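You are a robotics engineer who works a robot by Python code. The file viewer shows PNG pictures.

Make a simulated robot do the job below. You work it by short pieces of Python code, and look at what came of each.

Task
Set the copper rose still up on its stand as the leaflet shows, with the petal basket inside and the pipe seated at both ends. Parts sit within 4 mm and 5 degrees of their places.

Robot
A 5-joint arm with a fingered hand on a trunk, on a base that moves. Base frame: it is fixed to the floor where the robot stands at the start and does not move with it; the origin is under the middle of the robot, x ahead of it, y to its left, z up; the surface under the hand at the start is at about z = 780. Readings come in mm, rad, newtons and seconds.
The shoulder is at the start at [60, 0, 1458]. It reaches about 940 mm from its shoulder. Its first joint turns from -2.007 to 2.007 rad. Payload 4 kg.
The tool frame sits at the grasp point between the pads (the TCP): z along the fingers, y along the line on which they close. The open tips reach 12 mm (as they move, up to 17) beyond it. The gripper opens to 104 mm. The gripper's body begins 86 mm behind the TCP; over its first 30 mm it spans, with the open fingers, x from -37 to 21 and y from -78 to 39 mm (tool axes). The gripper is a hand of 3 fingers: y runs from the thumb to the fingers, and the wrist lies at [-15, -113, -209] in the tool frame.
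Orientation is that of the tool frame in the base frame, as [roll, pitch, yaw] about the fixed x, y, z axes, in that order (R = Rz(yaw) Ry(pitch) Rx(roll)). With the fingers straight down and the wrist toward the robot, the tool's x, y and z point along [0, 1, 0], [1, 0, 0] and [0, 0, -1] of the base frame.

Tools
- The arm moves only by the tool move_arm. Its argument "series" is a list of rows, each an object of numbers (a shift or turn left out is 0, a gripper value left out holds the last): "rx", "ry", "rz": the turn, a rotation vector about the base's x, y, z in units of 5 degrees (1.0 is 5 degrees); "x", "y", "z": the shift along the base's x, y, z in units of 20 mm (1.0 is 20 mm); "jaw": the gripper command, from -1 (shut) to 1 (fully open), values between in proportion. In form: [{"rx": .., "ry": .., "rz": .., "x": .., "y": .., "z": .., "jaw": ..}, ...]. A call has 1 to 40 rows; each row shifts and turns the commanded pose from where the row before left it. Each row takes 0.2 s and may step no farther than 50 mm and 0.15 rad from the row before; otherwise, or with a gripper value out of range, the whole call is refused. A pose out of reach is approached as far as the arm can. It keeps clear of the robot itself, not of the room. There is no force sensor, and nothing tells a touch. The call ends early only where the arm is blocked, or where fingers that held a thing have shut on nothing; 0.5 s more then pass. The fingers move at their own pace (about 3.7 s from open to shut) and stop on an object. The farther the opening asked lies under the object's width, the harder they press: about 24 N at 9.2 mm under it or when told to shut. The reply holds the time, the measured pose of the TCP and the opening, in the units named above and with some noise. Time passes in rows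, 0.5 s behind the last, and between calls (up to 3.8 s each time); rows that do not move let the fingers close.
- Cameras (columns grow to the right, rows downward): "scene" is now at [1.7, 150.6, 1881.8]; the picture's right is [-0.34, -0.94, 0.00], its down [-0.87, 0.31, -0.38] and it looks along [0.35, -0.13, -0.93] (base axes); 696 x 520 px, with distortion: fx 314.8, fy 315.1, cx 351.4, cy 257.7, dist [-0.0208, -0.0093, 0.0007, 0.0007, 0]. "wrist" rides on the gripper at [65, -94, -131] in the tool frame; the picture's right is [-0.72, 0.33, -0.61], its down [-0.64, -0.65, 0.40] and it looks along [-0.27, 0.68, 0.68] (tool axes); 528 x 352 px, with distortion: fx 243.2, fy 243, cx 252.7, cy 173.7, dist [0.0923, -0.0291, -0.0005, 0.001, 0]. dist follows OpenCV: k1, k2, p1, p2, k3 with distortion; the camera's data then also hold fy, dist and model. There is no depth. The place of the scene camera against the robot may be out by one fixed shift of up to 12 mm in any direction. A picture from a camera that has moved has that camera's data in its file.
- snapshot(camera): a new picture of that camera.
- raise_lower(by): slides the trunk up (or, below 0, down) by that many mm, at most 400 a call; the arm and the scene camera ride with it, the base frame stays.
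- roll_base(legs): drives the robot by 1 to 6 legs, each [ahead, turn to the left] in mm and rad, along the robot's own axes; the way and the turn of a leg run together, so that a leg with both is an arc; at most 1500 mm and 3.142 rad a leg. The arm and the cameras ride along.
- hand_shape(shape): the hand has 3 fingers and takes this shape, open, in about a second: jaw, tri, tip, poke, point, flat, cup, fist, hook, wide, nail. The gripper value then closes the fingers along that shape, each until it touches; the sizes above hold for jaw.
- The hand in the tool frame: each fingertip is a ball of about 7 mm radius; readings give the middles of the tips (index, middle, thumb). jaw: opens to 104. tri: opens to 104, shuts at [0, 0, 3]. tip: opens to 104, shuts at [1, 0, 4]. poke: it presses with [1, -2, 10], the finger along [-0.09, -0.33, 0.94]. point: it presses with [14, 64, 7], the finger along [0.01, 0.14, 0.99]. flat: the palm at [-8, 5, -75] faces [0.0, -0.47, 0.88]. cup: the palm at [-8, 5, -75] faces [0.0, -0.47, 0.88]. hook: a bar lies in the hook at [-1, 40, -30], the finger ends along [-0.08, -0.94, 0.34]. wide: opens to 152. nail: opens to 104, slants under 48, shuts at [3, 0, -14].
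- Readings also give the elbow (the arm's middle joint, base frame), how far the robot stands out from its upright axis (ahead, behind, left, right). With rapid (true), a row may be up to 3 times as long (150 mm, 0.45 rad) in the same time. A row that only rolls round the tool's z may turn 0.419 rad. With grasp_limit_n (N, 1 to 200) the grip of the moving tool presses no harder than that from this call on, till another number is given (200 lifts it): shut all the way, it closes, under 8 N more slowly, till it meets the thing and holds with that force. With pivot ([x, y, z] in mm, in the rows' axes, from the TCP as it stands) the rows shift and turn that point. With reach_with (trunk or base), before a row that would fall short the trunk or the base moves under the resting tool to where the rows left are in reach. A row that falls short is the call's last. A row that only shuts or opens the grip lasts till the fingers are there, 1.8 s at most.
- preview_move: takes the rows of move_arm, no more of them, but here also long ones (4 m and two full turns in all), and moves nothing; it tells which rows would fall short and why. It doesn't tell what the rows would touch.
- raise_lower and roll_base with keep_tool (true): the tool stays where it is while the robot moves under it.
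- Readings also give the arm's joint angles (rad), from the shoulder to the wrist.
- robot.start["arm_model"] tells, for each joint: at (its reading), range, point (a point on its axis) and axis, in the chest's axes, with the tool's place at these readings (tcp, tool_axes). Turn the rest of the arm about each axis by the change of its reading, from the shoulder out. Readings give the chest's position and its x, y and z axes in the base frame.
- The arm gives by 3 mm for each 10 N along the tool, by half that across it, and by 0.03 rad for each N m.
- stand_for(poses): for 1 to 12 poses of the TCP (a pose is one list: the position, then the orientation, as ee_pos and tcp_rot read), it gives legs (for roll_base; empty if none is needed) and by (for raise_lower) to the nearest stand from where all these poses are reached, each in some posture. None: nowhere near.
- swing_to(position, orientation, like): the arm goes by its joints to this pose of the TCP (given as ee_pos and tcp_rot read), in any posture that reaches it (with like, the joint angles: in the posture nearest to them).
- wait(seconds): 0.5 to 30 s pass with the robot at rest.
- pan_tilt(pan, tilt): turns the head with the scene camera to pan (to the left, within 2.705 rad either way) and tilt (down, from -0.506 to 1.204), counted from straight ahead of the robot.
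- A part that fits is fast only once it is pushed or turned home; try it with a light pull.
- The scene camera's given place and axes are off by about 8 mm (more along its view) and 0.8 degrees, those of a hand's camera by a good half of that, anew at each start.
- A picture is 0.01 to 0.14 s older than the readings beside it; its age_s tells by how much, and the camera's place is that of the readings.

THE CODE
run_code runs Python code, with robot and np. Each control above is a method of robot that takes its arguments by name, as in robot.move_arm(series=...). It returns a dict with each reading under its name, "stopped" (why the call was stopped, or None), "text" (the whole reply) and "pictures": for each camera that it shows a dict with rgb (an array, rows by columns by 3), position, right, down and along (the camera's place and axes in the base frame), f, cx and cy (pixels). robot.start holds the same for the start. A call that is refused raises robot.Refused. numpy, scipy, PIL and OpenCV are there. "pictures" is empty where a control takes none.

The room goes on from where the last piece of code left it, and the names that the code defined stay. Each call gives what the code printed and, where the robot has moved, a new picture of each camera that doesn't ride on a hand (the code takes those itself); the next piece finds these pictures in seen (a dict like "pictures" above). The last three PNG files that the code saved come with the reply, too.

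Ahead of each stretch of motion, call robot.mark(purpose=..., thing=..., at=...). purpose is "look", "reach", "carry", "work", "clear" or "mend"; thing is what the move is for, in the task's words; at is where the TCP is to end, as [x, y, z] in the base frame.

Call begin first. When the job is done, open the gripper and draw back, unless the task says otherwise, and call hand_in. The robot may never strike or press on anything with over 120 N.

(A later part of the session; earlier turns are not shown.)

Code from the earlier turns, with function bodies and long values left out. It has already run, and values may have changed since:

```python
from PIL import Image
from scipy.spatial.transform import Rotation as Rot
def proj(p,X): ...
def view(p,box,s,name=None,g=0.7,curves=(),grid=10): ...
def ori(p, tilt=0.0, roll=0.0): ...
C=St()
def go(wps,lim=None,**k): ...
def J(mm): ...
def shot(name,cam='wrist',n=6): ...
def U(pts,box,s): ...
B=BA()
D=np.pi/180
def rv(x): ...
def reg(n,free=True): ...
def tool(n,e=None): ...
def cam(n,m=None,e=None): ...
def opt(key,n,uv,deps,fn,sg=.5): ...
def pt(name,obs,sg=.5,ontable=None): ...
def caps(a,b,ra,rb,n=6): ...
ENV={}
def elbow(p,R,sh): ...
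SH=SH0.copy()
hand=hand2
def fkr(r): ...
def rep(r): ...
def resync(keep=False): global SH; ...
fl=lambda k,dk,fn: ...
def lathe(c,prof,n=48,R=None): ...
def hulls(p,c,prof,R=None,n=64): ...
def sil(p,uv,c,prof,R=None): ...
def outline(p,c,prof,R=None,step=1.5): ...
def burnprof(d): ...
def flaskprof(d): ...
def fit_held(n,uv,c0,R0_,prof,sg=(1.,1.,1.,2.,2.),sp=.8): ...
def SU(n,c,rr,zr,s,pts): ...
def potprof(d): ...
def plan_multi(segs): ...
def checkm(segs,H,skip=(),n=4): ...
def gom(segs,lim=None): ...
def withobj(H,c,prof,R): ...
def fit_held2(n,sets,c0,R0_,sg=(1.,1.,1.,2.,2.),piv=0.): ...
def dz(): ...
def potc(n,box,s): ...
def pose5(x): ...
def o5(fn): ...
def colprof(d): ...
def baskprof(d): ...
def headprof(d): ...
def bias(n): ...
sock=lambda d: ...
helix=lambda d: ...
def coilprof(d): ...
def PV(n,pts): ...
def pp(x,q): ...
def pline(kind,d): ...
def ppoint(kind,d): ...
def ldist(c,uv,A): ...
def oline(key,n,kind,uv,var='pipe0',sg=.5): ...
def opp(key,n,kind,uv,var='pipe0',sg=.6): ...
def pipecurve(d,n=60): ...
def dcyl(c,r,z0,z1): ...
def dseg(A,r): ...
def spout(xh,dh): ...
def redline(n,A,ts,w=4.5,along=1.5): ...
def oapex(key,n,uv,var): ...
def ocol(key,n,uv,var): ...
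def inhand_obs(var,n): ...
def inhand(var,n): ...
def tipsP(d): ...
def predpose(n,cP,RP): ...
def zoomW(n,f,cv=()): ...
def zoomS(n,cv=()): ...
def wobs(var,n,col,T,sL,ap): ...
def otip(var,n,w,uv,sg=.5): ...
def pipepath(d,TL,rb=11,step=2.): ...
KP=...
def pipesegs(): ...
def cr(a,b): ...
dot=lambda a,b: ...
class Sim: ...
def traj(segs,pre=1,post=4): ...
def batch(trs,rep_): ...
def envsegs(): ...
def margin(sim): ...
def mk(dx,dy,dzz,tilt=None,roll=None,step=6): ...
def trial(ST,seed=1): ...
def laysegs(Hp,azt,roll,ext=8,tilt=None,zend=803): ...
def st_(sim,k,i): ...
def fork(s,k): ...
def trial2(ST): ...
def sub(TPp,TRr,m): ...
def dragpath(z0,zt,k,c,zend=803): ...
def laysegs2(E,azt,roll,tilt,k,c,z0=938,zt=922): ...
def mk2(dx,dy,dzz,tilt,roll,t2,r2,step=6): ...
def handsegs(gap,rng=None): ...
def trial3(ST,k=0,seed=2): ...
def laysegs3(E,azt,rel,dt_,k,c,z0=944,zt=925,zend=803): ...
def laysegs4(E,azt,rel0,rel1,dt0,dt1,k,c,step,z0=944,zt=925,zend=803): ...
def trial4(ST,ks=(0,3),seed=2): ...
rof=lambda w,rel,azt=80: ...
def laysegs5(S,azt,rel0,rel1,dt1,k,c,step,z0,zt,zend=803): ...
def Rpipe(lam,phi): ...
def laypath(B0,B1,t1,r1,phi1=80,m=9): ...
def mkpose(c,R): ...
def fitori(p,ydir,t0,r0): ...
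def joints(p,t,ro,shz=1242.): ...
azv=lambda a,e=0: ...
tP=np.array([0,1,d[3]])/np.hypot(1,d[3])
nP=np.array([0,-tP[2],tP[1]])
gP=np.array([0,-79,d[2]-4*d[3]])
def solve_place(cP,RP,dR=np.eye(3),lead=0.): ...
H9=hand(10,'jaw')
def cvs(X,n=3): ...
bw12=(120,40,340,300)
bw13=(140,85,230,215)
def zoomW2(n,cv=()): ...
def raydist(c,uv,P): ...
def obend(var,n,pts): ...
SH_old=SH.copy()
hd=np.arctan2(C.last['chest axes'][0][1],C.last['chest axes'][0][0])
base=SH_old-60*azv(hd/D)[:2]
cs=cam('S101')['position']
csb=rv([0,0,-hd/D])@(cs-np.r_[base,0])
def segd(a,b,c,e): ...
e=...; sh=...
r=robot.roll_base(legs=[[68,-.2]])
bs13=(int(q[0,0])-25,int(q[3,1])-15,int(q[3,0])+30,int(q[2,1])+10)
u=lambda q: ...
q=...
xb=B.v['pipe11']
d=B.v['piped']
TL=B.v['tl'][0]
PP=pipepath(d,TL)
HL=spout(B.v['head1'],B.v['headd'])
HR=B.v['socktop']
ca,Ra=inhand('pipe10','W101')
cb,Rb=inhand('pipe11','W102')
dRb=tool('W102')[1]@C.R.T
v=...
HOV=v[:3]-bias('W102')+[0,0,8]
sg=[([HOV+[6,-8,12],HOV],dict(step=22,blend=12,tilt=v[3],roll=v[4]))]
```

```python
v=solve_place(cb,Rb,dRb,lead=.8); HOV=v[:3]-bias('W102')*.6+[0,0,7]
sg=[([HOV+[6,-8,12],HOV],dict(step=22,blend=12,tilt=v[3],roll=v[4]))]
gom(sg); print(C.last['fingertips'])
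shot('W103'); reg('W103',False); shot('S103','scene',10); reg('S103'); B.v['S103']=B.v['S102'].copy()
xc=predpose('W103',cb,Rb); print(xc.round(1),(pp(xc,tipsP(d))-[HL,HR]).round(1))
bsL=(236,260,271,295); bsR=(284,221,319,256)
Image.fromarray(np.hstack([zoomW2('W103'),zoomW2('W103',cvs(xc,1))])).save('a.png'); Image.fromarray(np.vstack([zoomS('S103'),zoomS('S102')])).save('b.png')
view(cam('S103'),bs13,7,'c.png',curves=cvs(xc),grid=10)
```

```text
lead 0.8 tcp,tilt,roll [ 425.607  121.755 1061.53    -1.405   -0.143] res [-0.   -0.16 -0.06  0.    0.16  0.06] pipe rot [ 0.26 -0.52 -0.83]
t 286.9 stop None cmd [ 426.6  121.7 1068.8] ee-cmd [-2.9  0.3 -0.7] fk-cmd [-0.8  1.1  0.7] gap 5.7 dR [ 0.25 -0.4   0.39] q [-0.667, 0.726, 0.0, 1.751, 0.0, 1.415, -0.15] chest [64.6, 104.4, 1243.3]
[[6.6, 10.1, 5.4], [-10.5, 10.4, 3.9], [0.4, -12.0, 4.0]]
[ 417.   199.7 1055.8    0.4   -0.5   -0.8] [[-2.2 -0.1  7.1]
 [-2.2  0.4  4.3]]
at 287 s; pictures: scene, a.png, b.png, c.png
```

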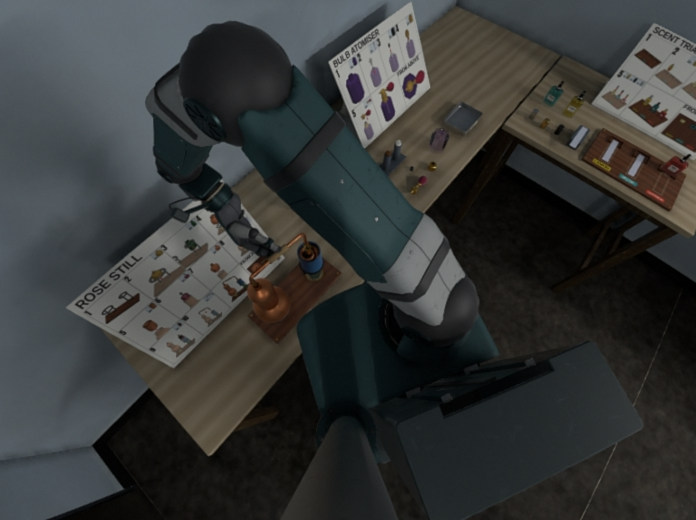

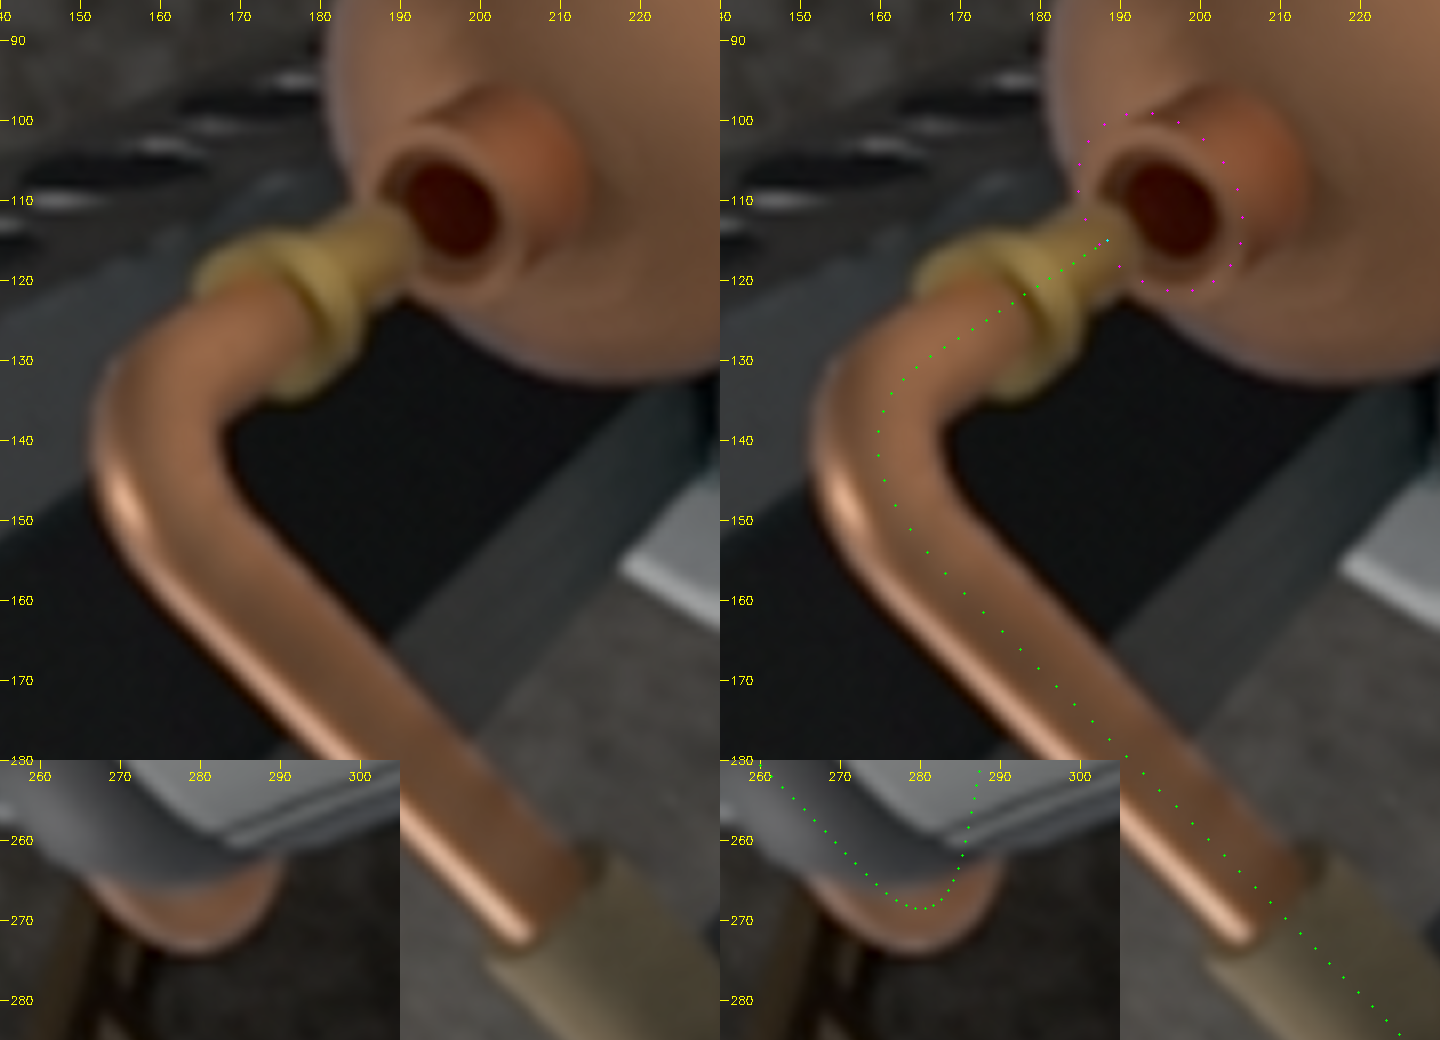

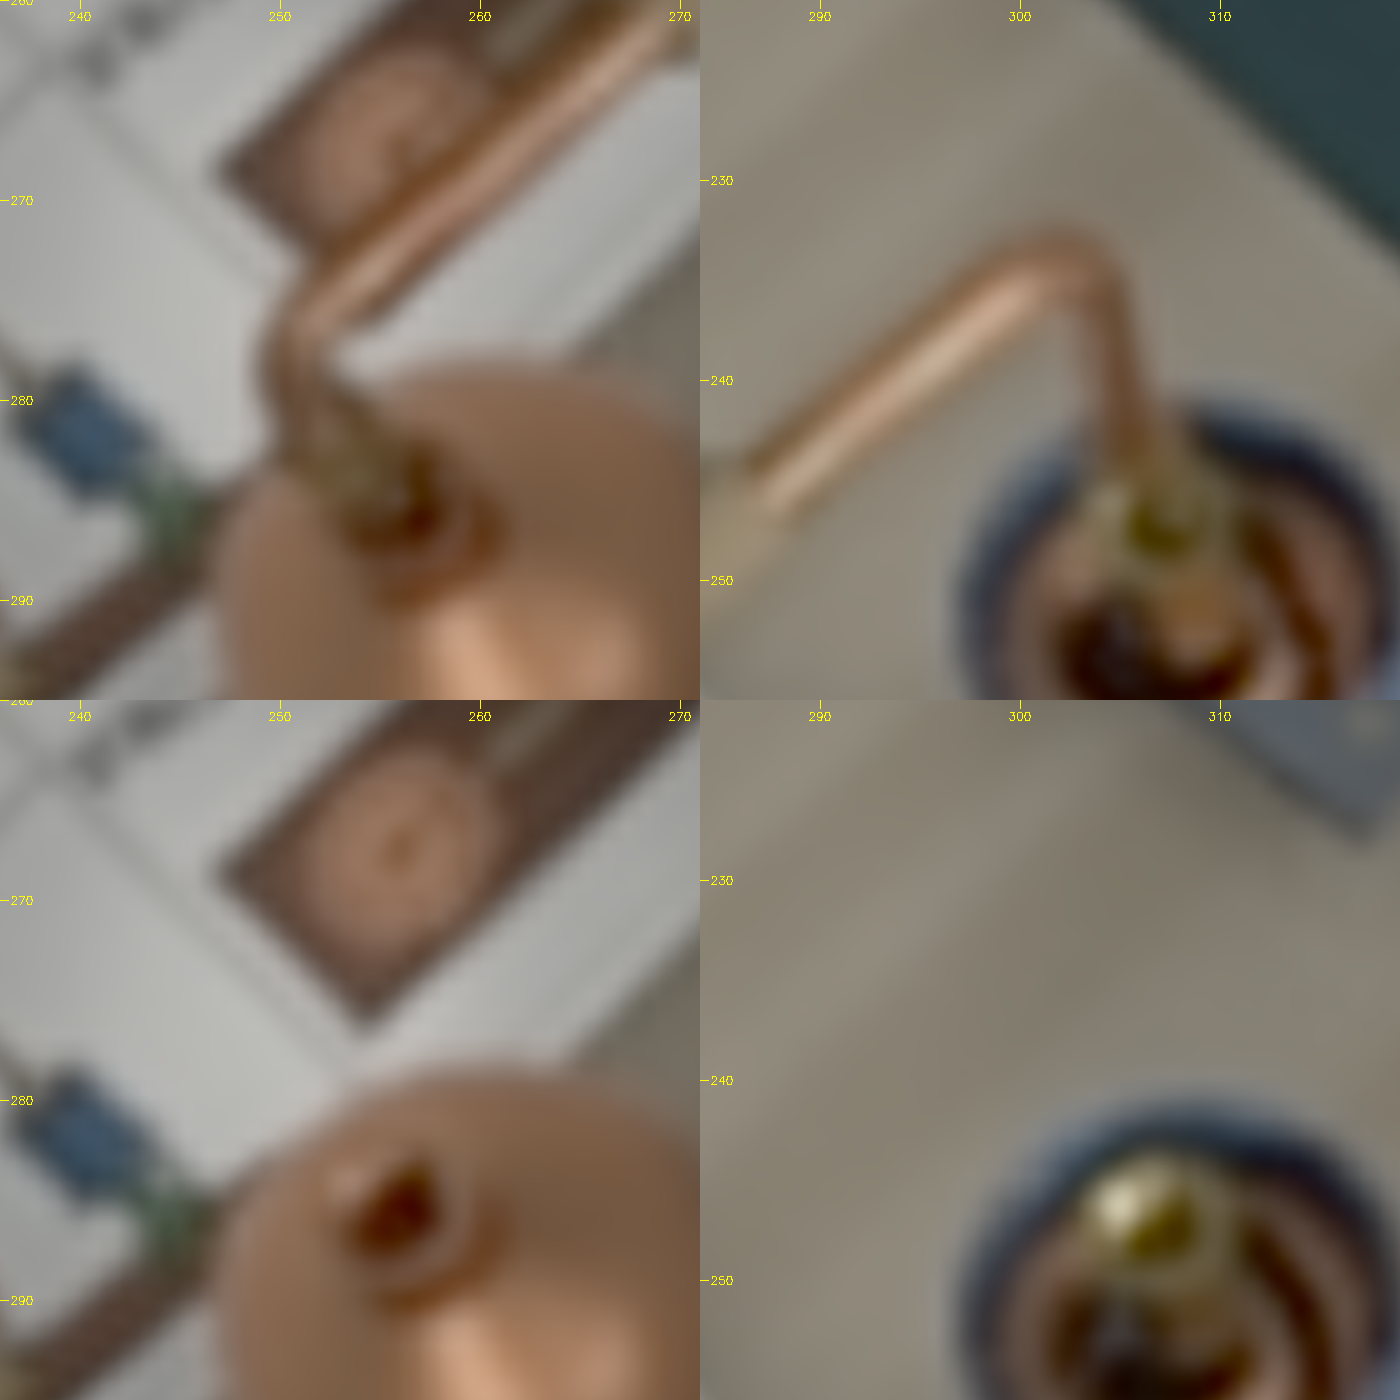

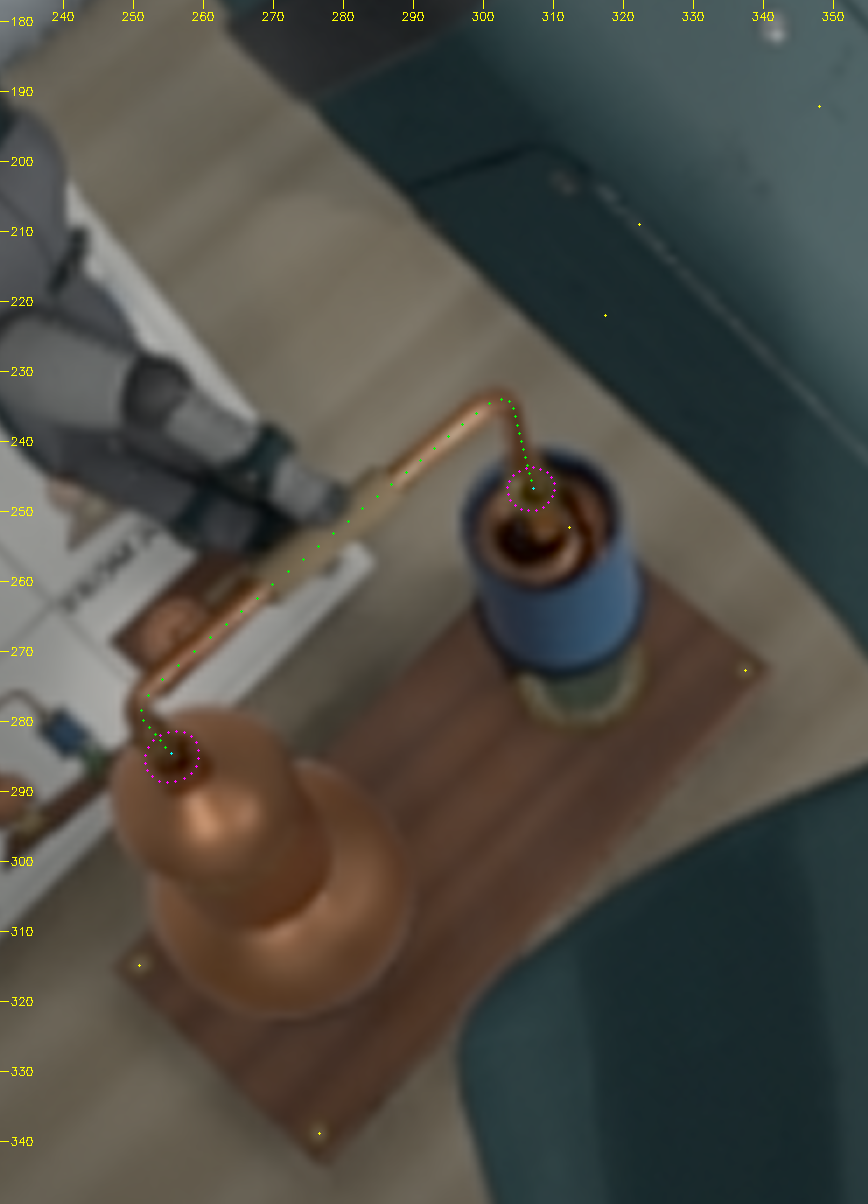

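```python
B.var('pipe12',xc.copy()); u=lambda q:U([q],bw13,8)[0]
obend('pipe12','W103',[(110,146),(193,194),(259,161),(280,115)])
opp('pipe12','W103','cL',u((280,316)),'pipe12',.3); opp('pipe12','W103','sL',u((545,900)),'pipe12',.4); oline('pipe12','W103','T',U([(267,609),(448,799)],bw13,8),'pipe12',.3); oline('pipe12','W103','L',U([(211,361),(366,259)],bw13,8),'pipe12',.3); otip('pipe12','W103','L',u((392,243)))
opt('spout','W103',u((444,213)),['head1','headd'],spout,.3)
u=lambda q:U([q],bs13,7)[0]
for k,q in dict(sA=(139,965),sB=(319,1134),sC=(745,670)).items(): pt(k,dict(S103=u(q)),.25)
for n_,o in (('S102',0),('S103',-2)):
    pt('socktop',{n_:U([(460,518+o)],bsR,20)[0]},.15); opt('spout',n_,U([(390,508+o)],bsL,20)[0],['head1','headd'],spout,.2)
oline('pipe12','S103','T',np.vstack([U([(400,246),(560,104)],bsL,20),U([(130,438),(270,322)],bsR,20)]),'pipe12',.2); oline('pipe12','S103','R',U([(412,350),(427,425)],bsR,20),'pipe12',.15); opp('pipe12','S103','cL',U([(327,437)],bsL,20)[0],'pipe12',.3)
B.solve(); xc=B.v['pipe12']; d=B.v['piped']; TL=B.v['tl'][0]; PP=pipepath(d,TL); HL=spout(B.v['head1'],B.v['headd']); HR=B.v['socktop']; print(xc.round(1),HL.round(1),HR.round(1),bias('W103').round(1)); print((pp(xc,tipsP(d))-[HL,HR]).round(1))
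cb,Rb=inhand('pipe11','W102'); cc,Rc_=inhand('pipe12','W103')
for c_,R_ in ((cb,Rb),(cc,Rc_)): print((c_+R_@gP).round(1),(R_@tP).round(3),(R_@nP).round(3))
Image.fromarray(zoomS('S103',cvs(xc,1))).save('b.png')
```

```text
[ 417.6  200.2 1055.9    0.4   -1.2   -0.9] [ 419.4  199.9 1030.2] [417.5  49.9 976.2] [-2.8  0.8 -0.1]
[[-1.4  0.4  7.4]
 [-0.7  1.1  4.1]]
[ 0.6 -0.1  7.8] [ 0.967 -0.03  -0.252] [-0.064 -0.99  -0.125]
[ 0.4 -0.1  8. ] [ 0.967 -0.029 -0.252] [-0.06  -0.991 -0.117]
at 287 s; pictures: b.png
```

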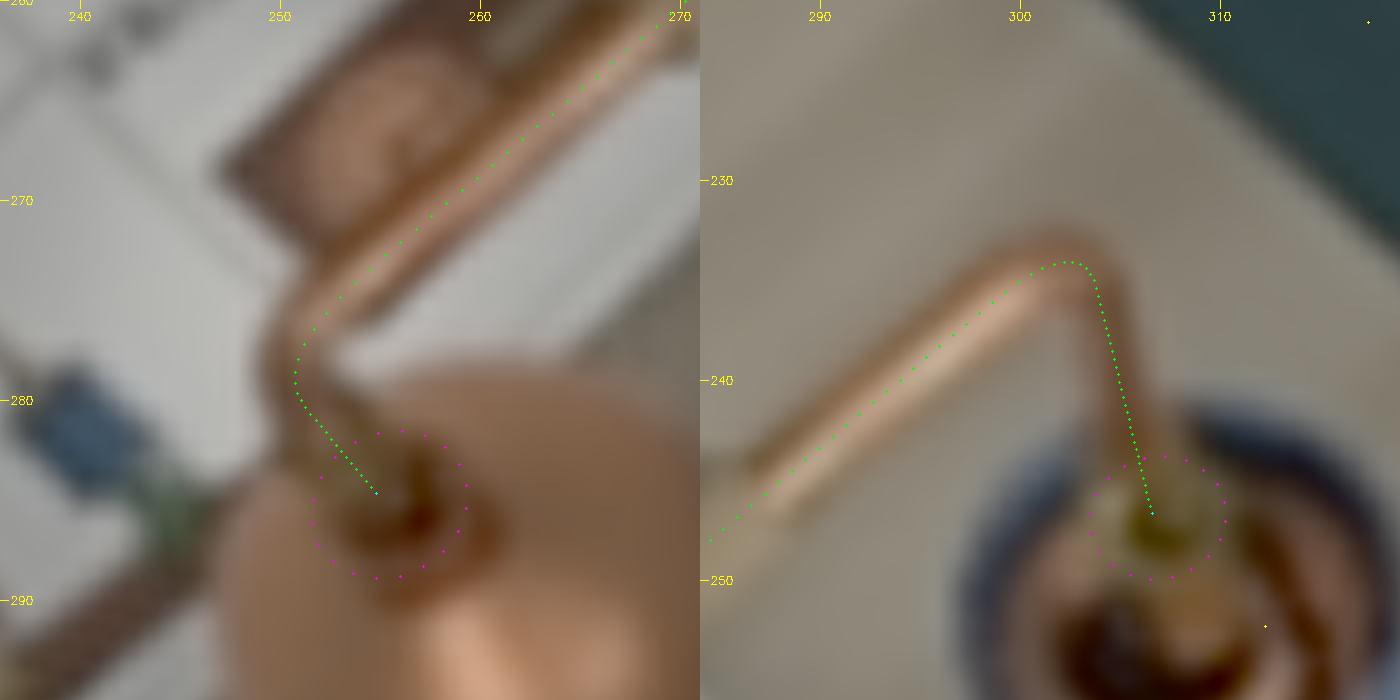

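```python
p0=C.p.copy(); print(dz())
go([p0+[1.1,-.7,-3],p0+[1.1,-.7,-14.5]],step=3,blend=1); print(dz(),C.last['fingertips'])
shot('W104'); reg('W104',False); shot('S104','scene',10); reg('S104'); B.v['S104']=B.v['S103'].copy()
Image.fromarray(np.hstack([zoomW2('W104'),zoomW2('W103')])).save('a.png'); Image.fromarray(np.vstack([zoomS('S104'),zoomS('S103')])).save('b.png')
```

```text
0.6599474950648982
t 288.6 stop None cmd [ 427.7  121.  1054.3] ee-cmd [-1.1 -0.2 -1. ] fk-cmd [0.  0.8 0.3] gap 5.1 dR [ 0.37 -0.43  0.42] q [-0.663, 0.761, 0.0, 1.74, 0.0, 1.391, -0.152] chest [64.7, 104.5, 1243.3]
0.2711097916487688 [[6.6, 10.1, 5.4], [-10.5, 10.4, 3.9], [0.4, -12.0, 4.0]]
at 289 s; pictures: scene, a.png, b.png
```

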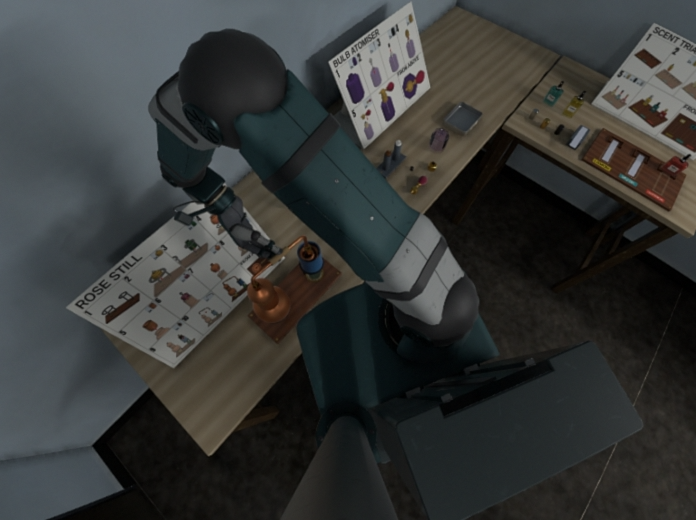

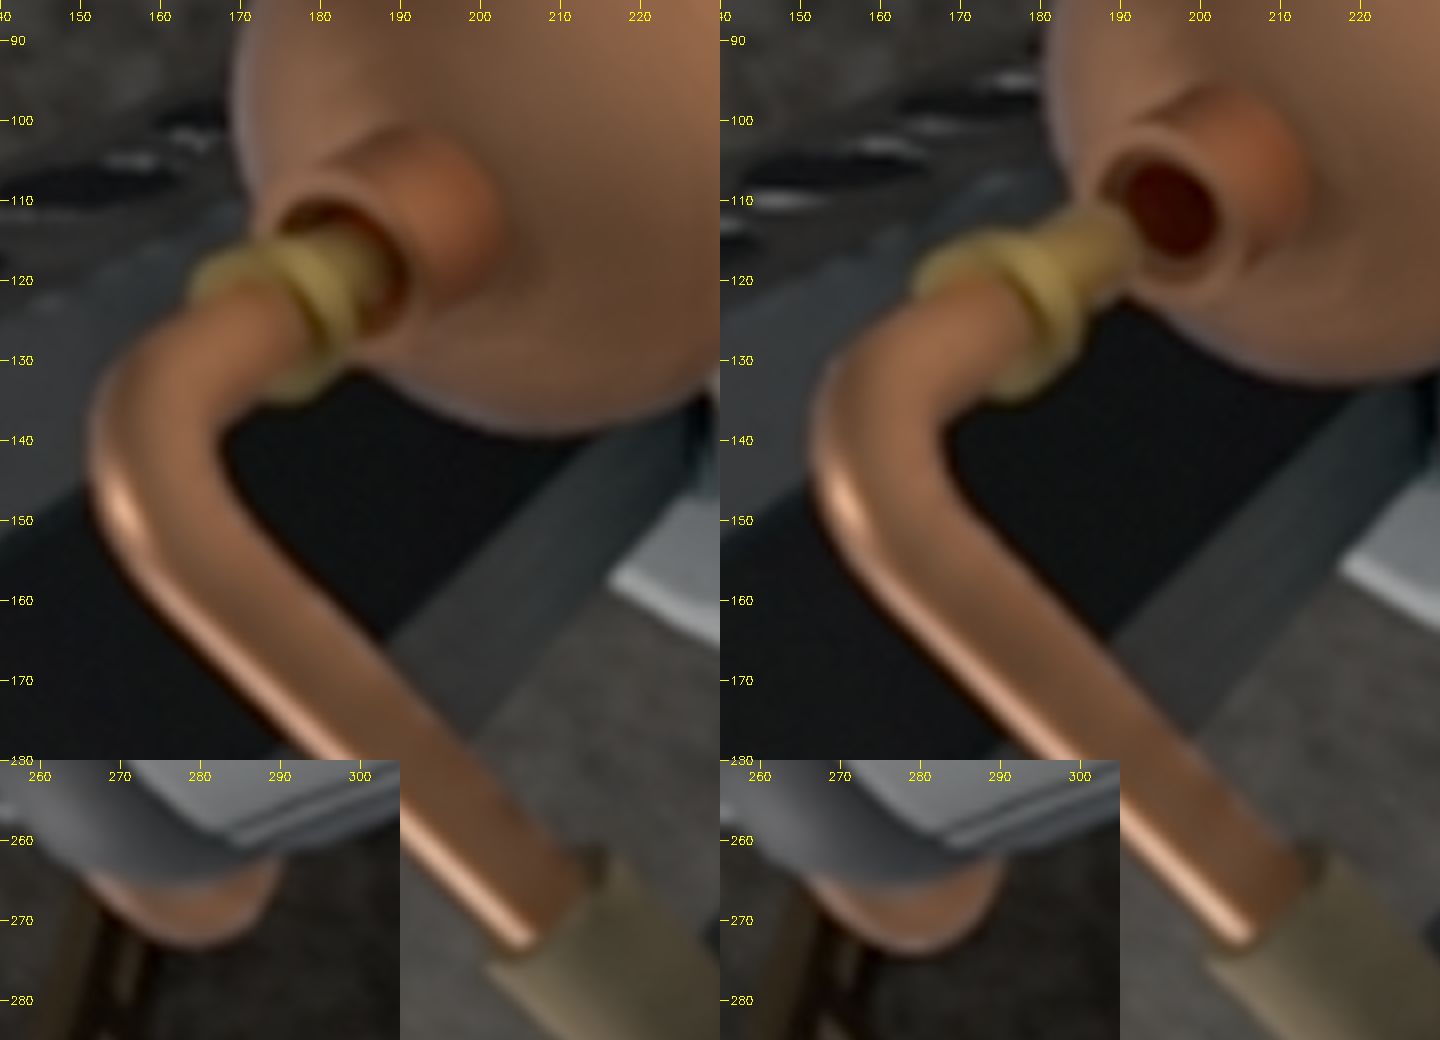

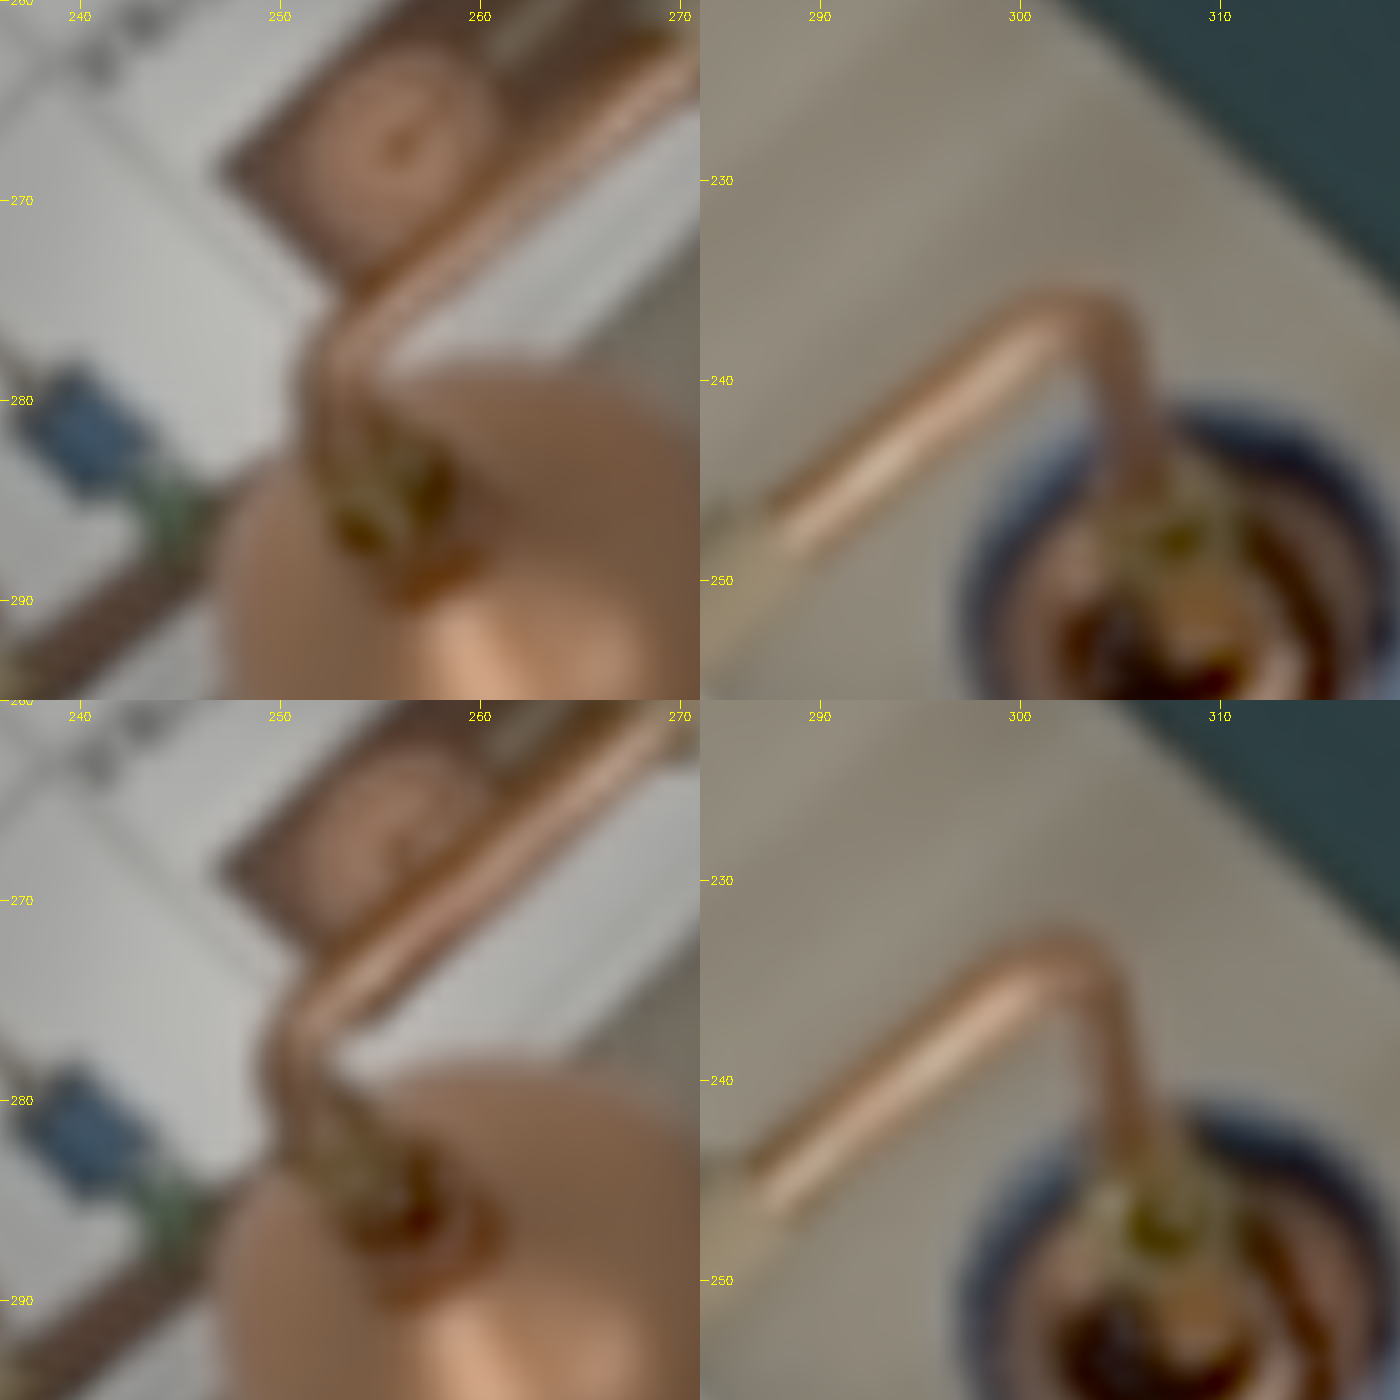

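```python
r=robot.move_arm(series=[{'z':-.14,'x':.02},{'z':-.11},{'jaw':float(J(36))}]); C.p=C.p+[.4,0,-5]; C.jaw=J(36); rep(r); print(r['fingertips'])
shot('W105'); reg('W105',False); shot('S105','scene',10); reg('S105'); B.v['S105']=B.v['S103'].copy()
Image.fromarray(np.hstack([zoomW2('W105'),zoomW2('W104')])).save('a.png'); Image.fromarray(np.vstack([zoomS('S105'),zoomS('S104')])).save('b.png')
view(cam('W105'),bw12,4,'c.png',grid=20)
```

```text
t 290.1 stop None cmd [ 428.1  121.  1049.3] ee-cmd [-1.6  0.5 -0.9] fk-cmd [-0.   1.4  0.6] gap 35.8 dR [ 0.37 -0.43  0.53] q [-0.665, 0.771, 0.0, 1.737, 0.0, 1.382, -0.152] chest [64.5, 104.4, 1243.3]
[[5.6, 25.8, 4.1], [-12.1, 24.9, 3.4], [-0.3, -25.8, 3.1]]
at 290 s; pictures: scene, a.png, b.png, c.png
```

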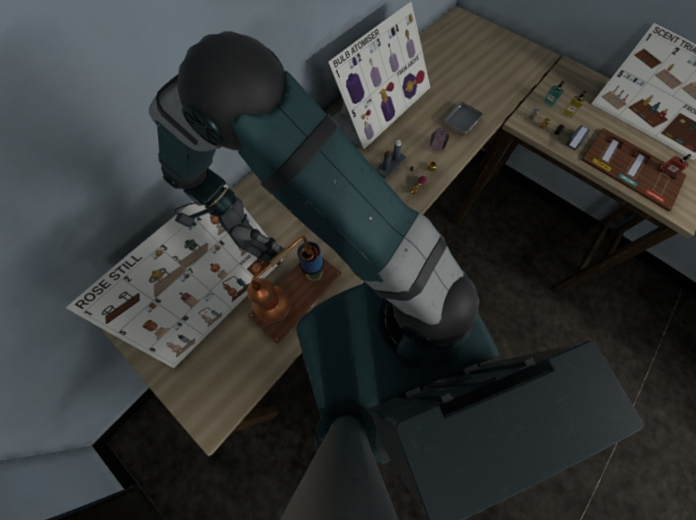

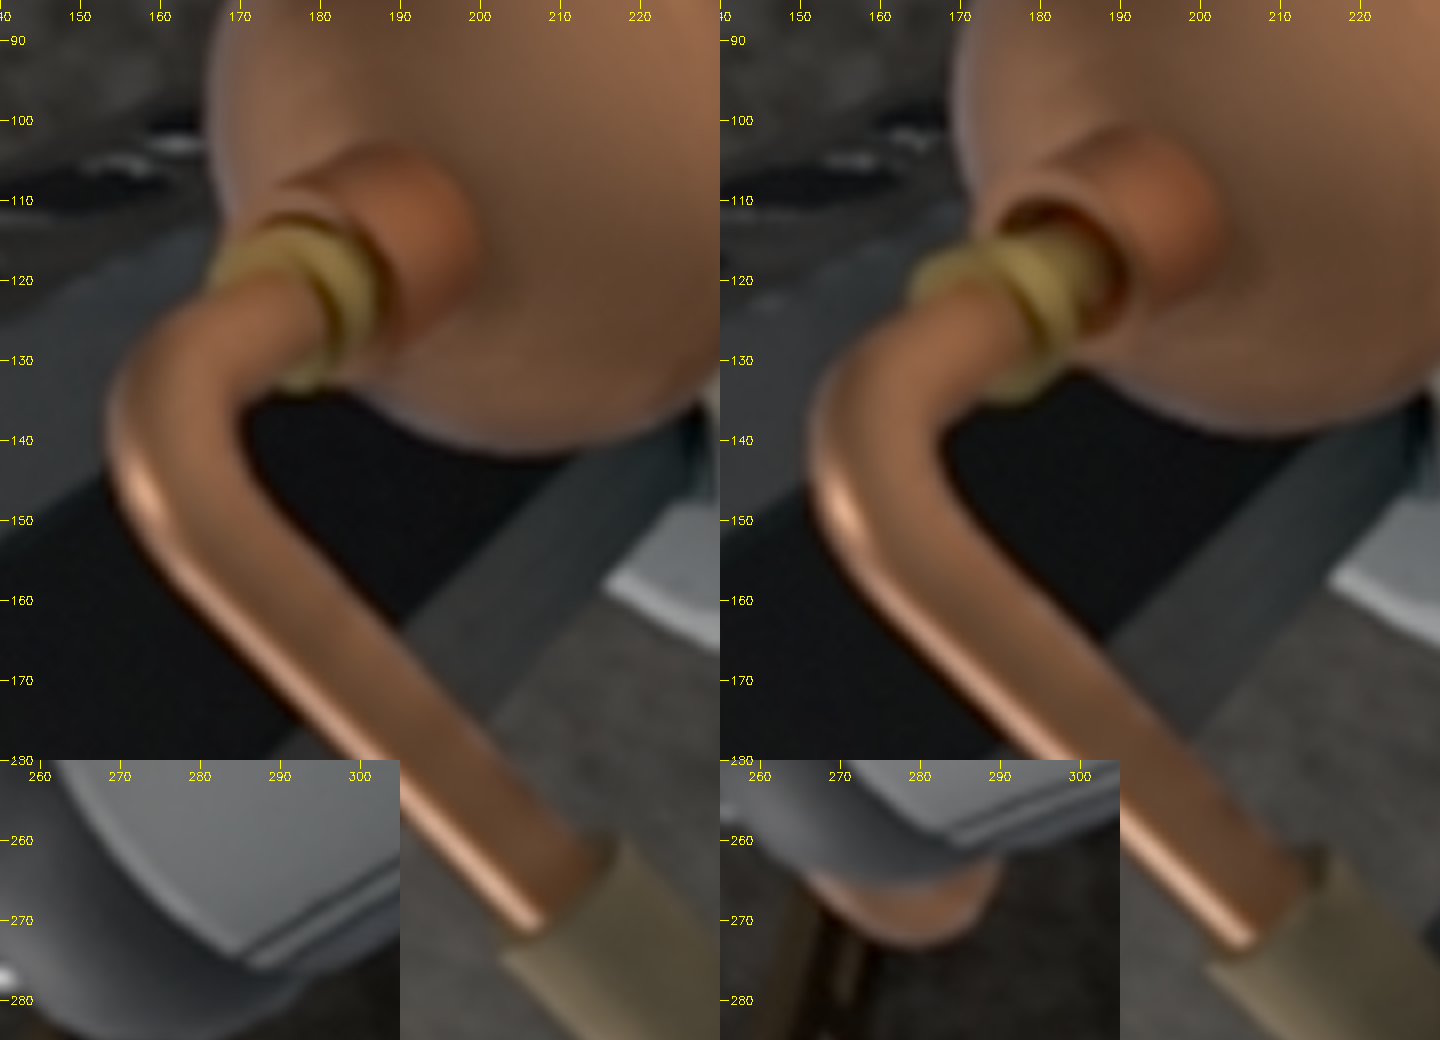

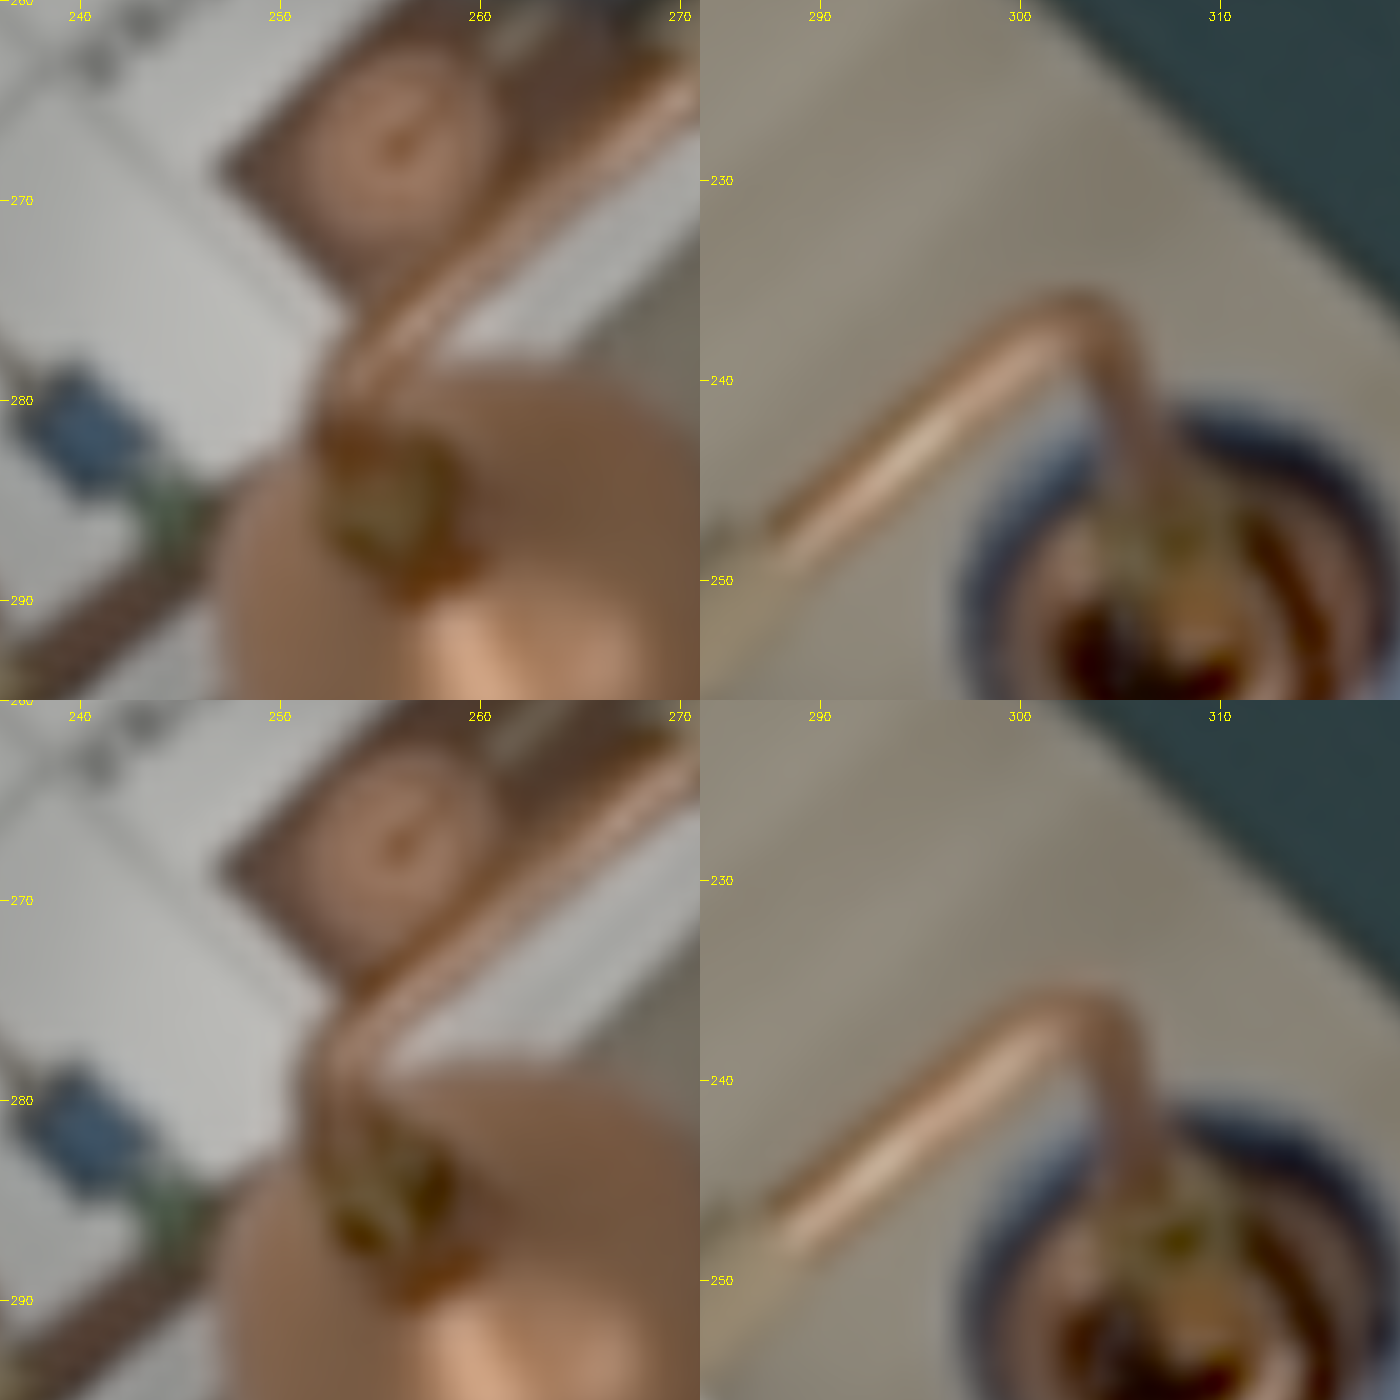

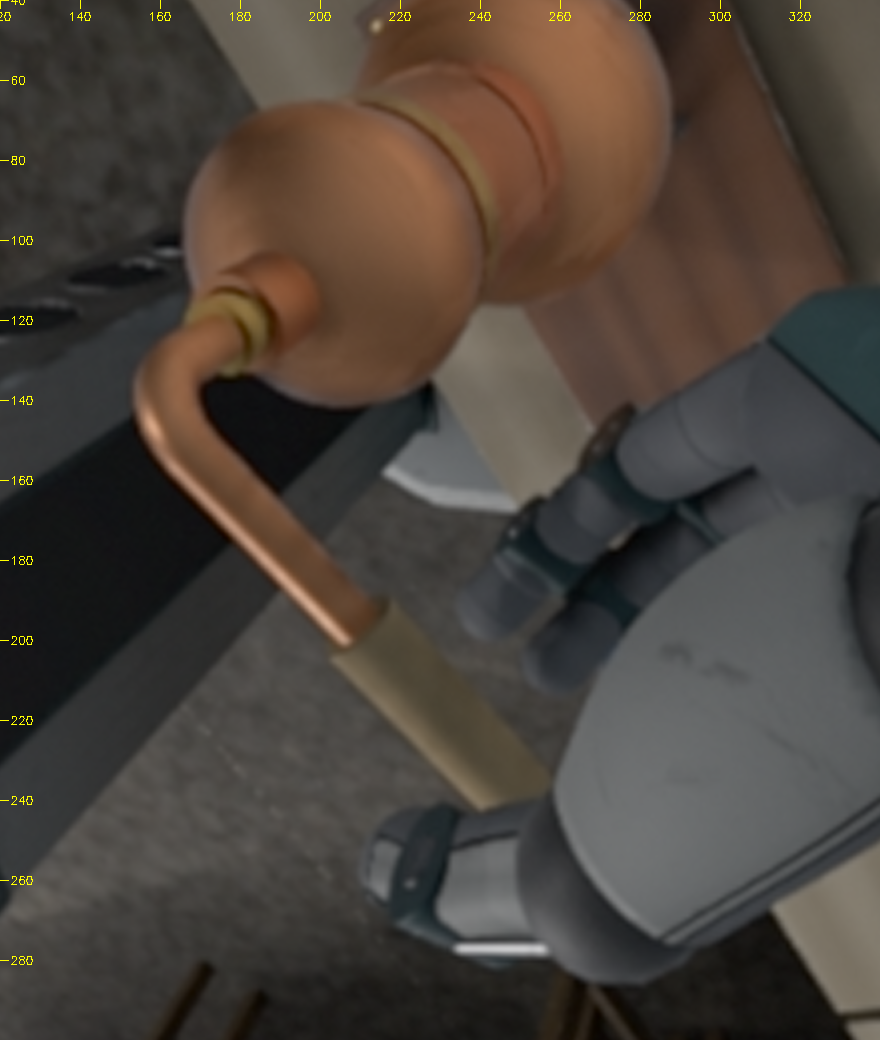

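```python
xs=np.r_[HL+[0,0,2],0,0,-.8]; ENV['pipe']=dseg(pp(xs,[[0,0,25],[0,-150,1]]),6); ENV['pipeR']=dseg(pp(xs,[[0,-150,-56],[0,-150,1]]),5)
E=np.array([478,-5,1045.]); Hh=hand(36,'jaw'); Hh['wrist']=caps((-15,-52,-127),(-15,-113,-209),35,55)
sg=[([C.p+[42,-3,6],E],dict(step=20,blend=22))]
robot.mark(purpose='clear',thing='pipe',at=E.tolist())
if checkm(sg,Hh,n=5)>8:
    gom(sg); shot('W106'); reg('W106',False); shot('S106','scene',10); reg('S106'); B.v['S106']=B.v['S103'].copy()
    view(cam('W106'),(20,0,360,260),4,'a.png',grid=20)
    view(cam('S106'),(231,215,355,349),9,'b.png',grid=10)
```

```text
joints [0.79 1.49 1.4 ] [0.9  1.71 1.51] rows 10
    (10.9, 'index', 'pipe', [432.0, 121.0, 1050.0])
    (12.4, 'middle', 'pipe', [432.0, 121.0, 1050.0])
    (17.7, 'thumb', 'pipe', [432.0, 121.0, 1050.0])
    (38.7, 'index', 'head', [432.0, 121.0, 1050.0])
    (45.3, 'middle', 'pipeR', [474.0, 61.0, 1051.0])
t 292.6 stop None cmd [ 478.   -5. 1045.] ee-cmd [-1.6  1.6  0.5] fk-cmd [-0.1  1.5  1.4] gap 35.5 dR [ 0.04 -0.4   0.15] q [-0.304, 0.895, 0.0, 1.494, 0.0, 1.503, -0.147] chest [64.4, 104.5, 1243.3]
at 293 s; pictures: scene, a.png, b.png
```

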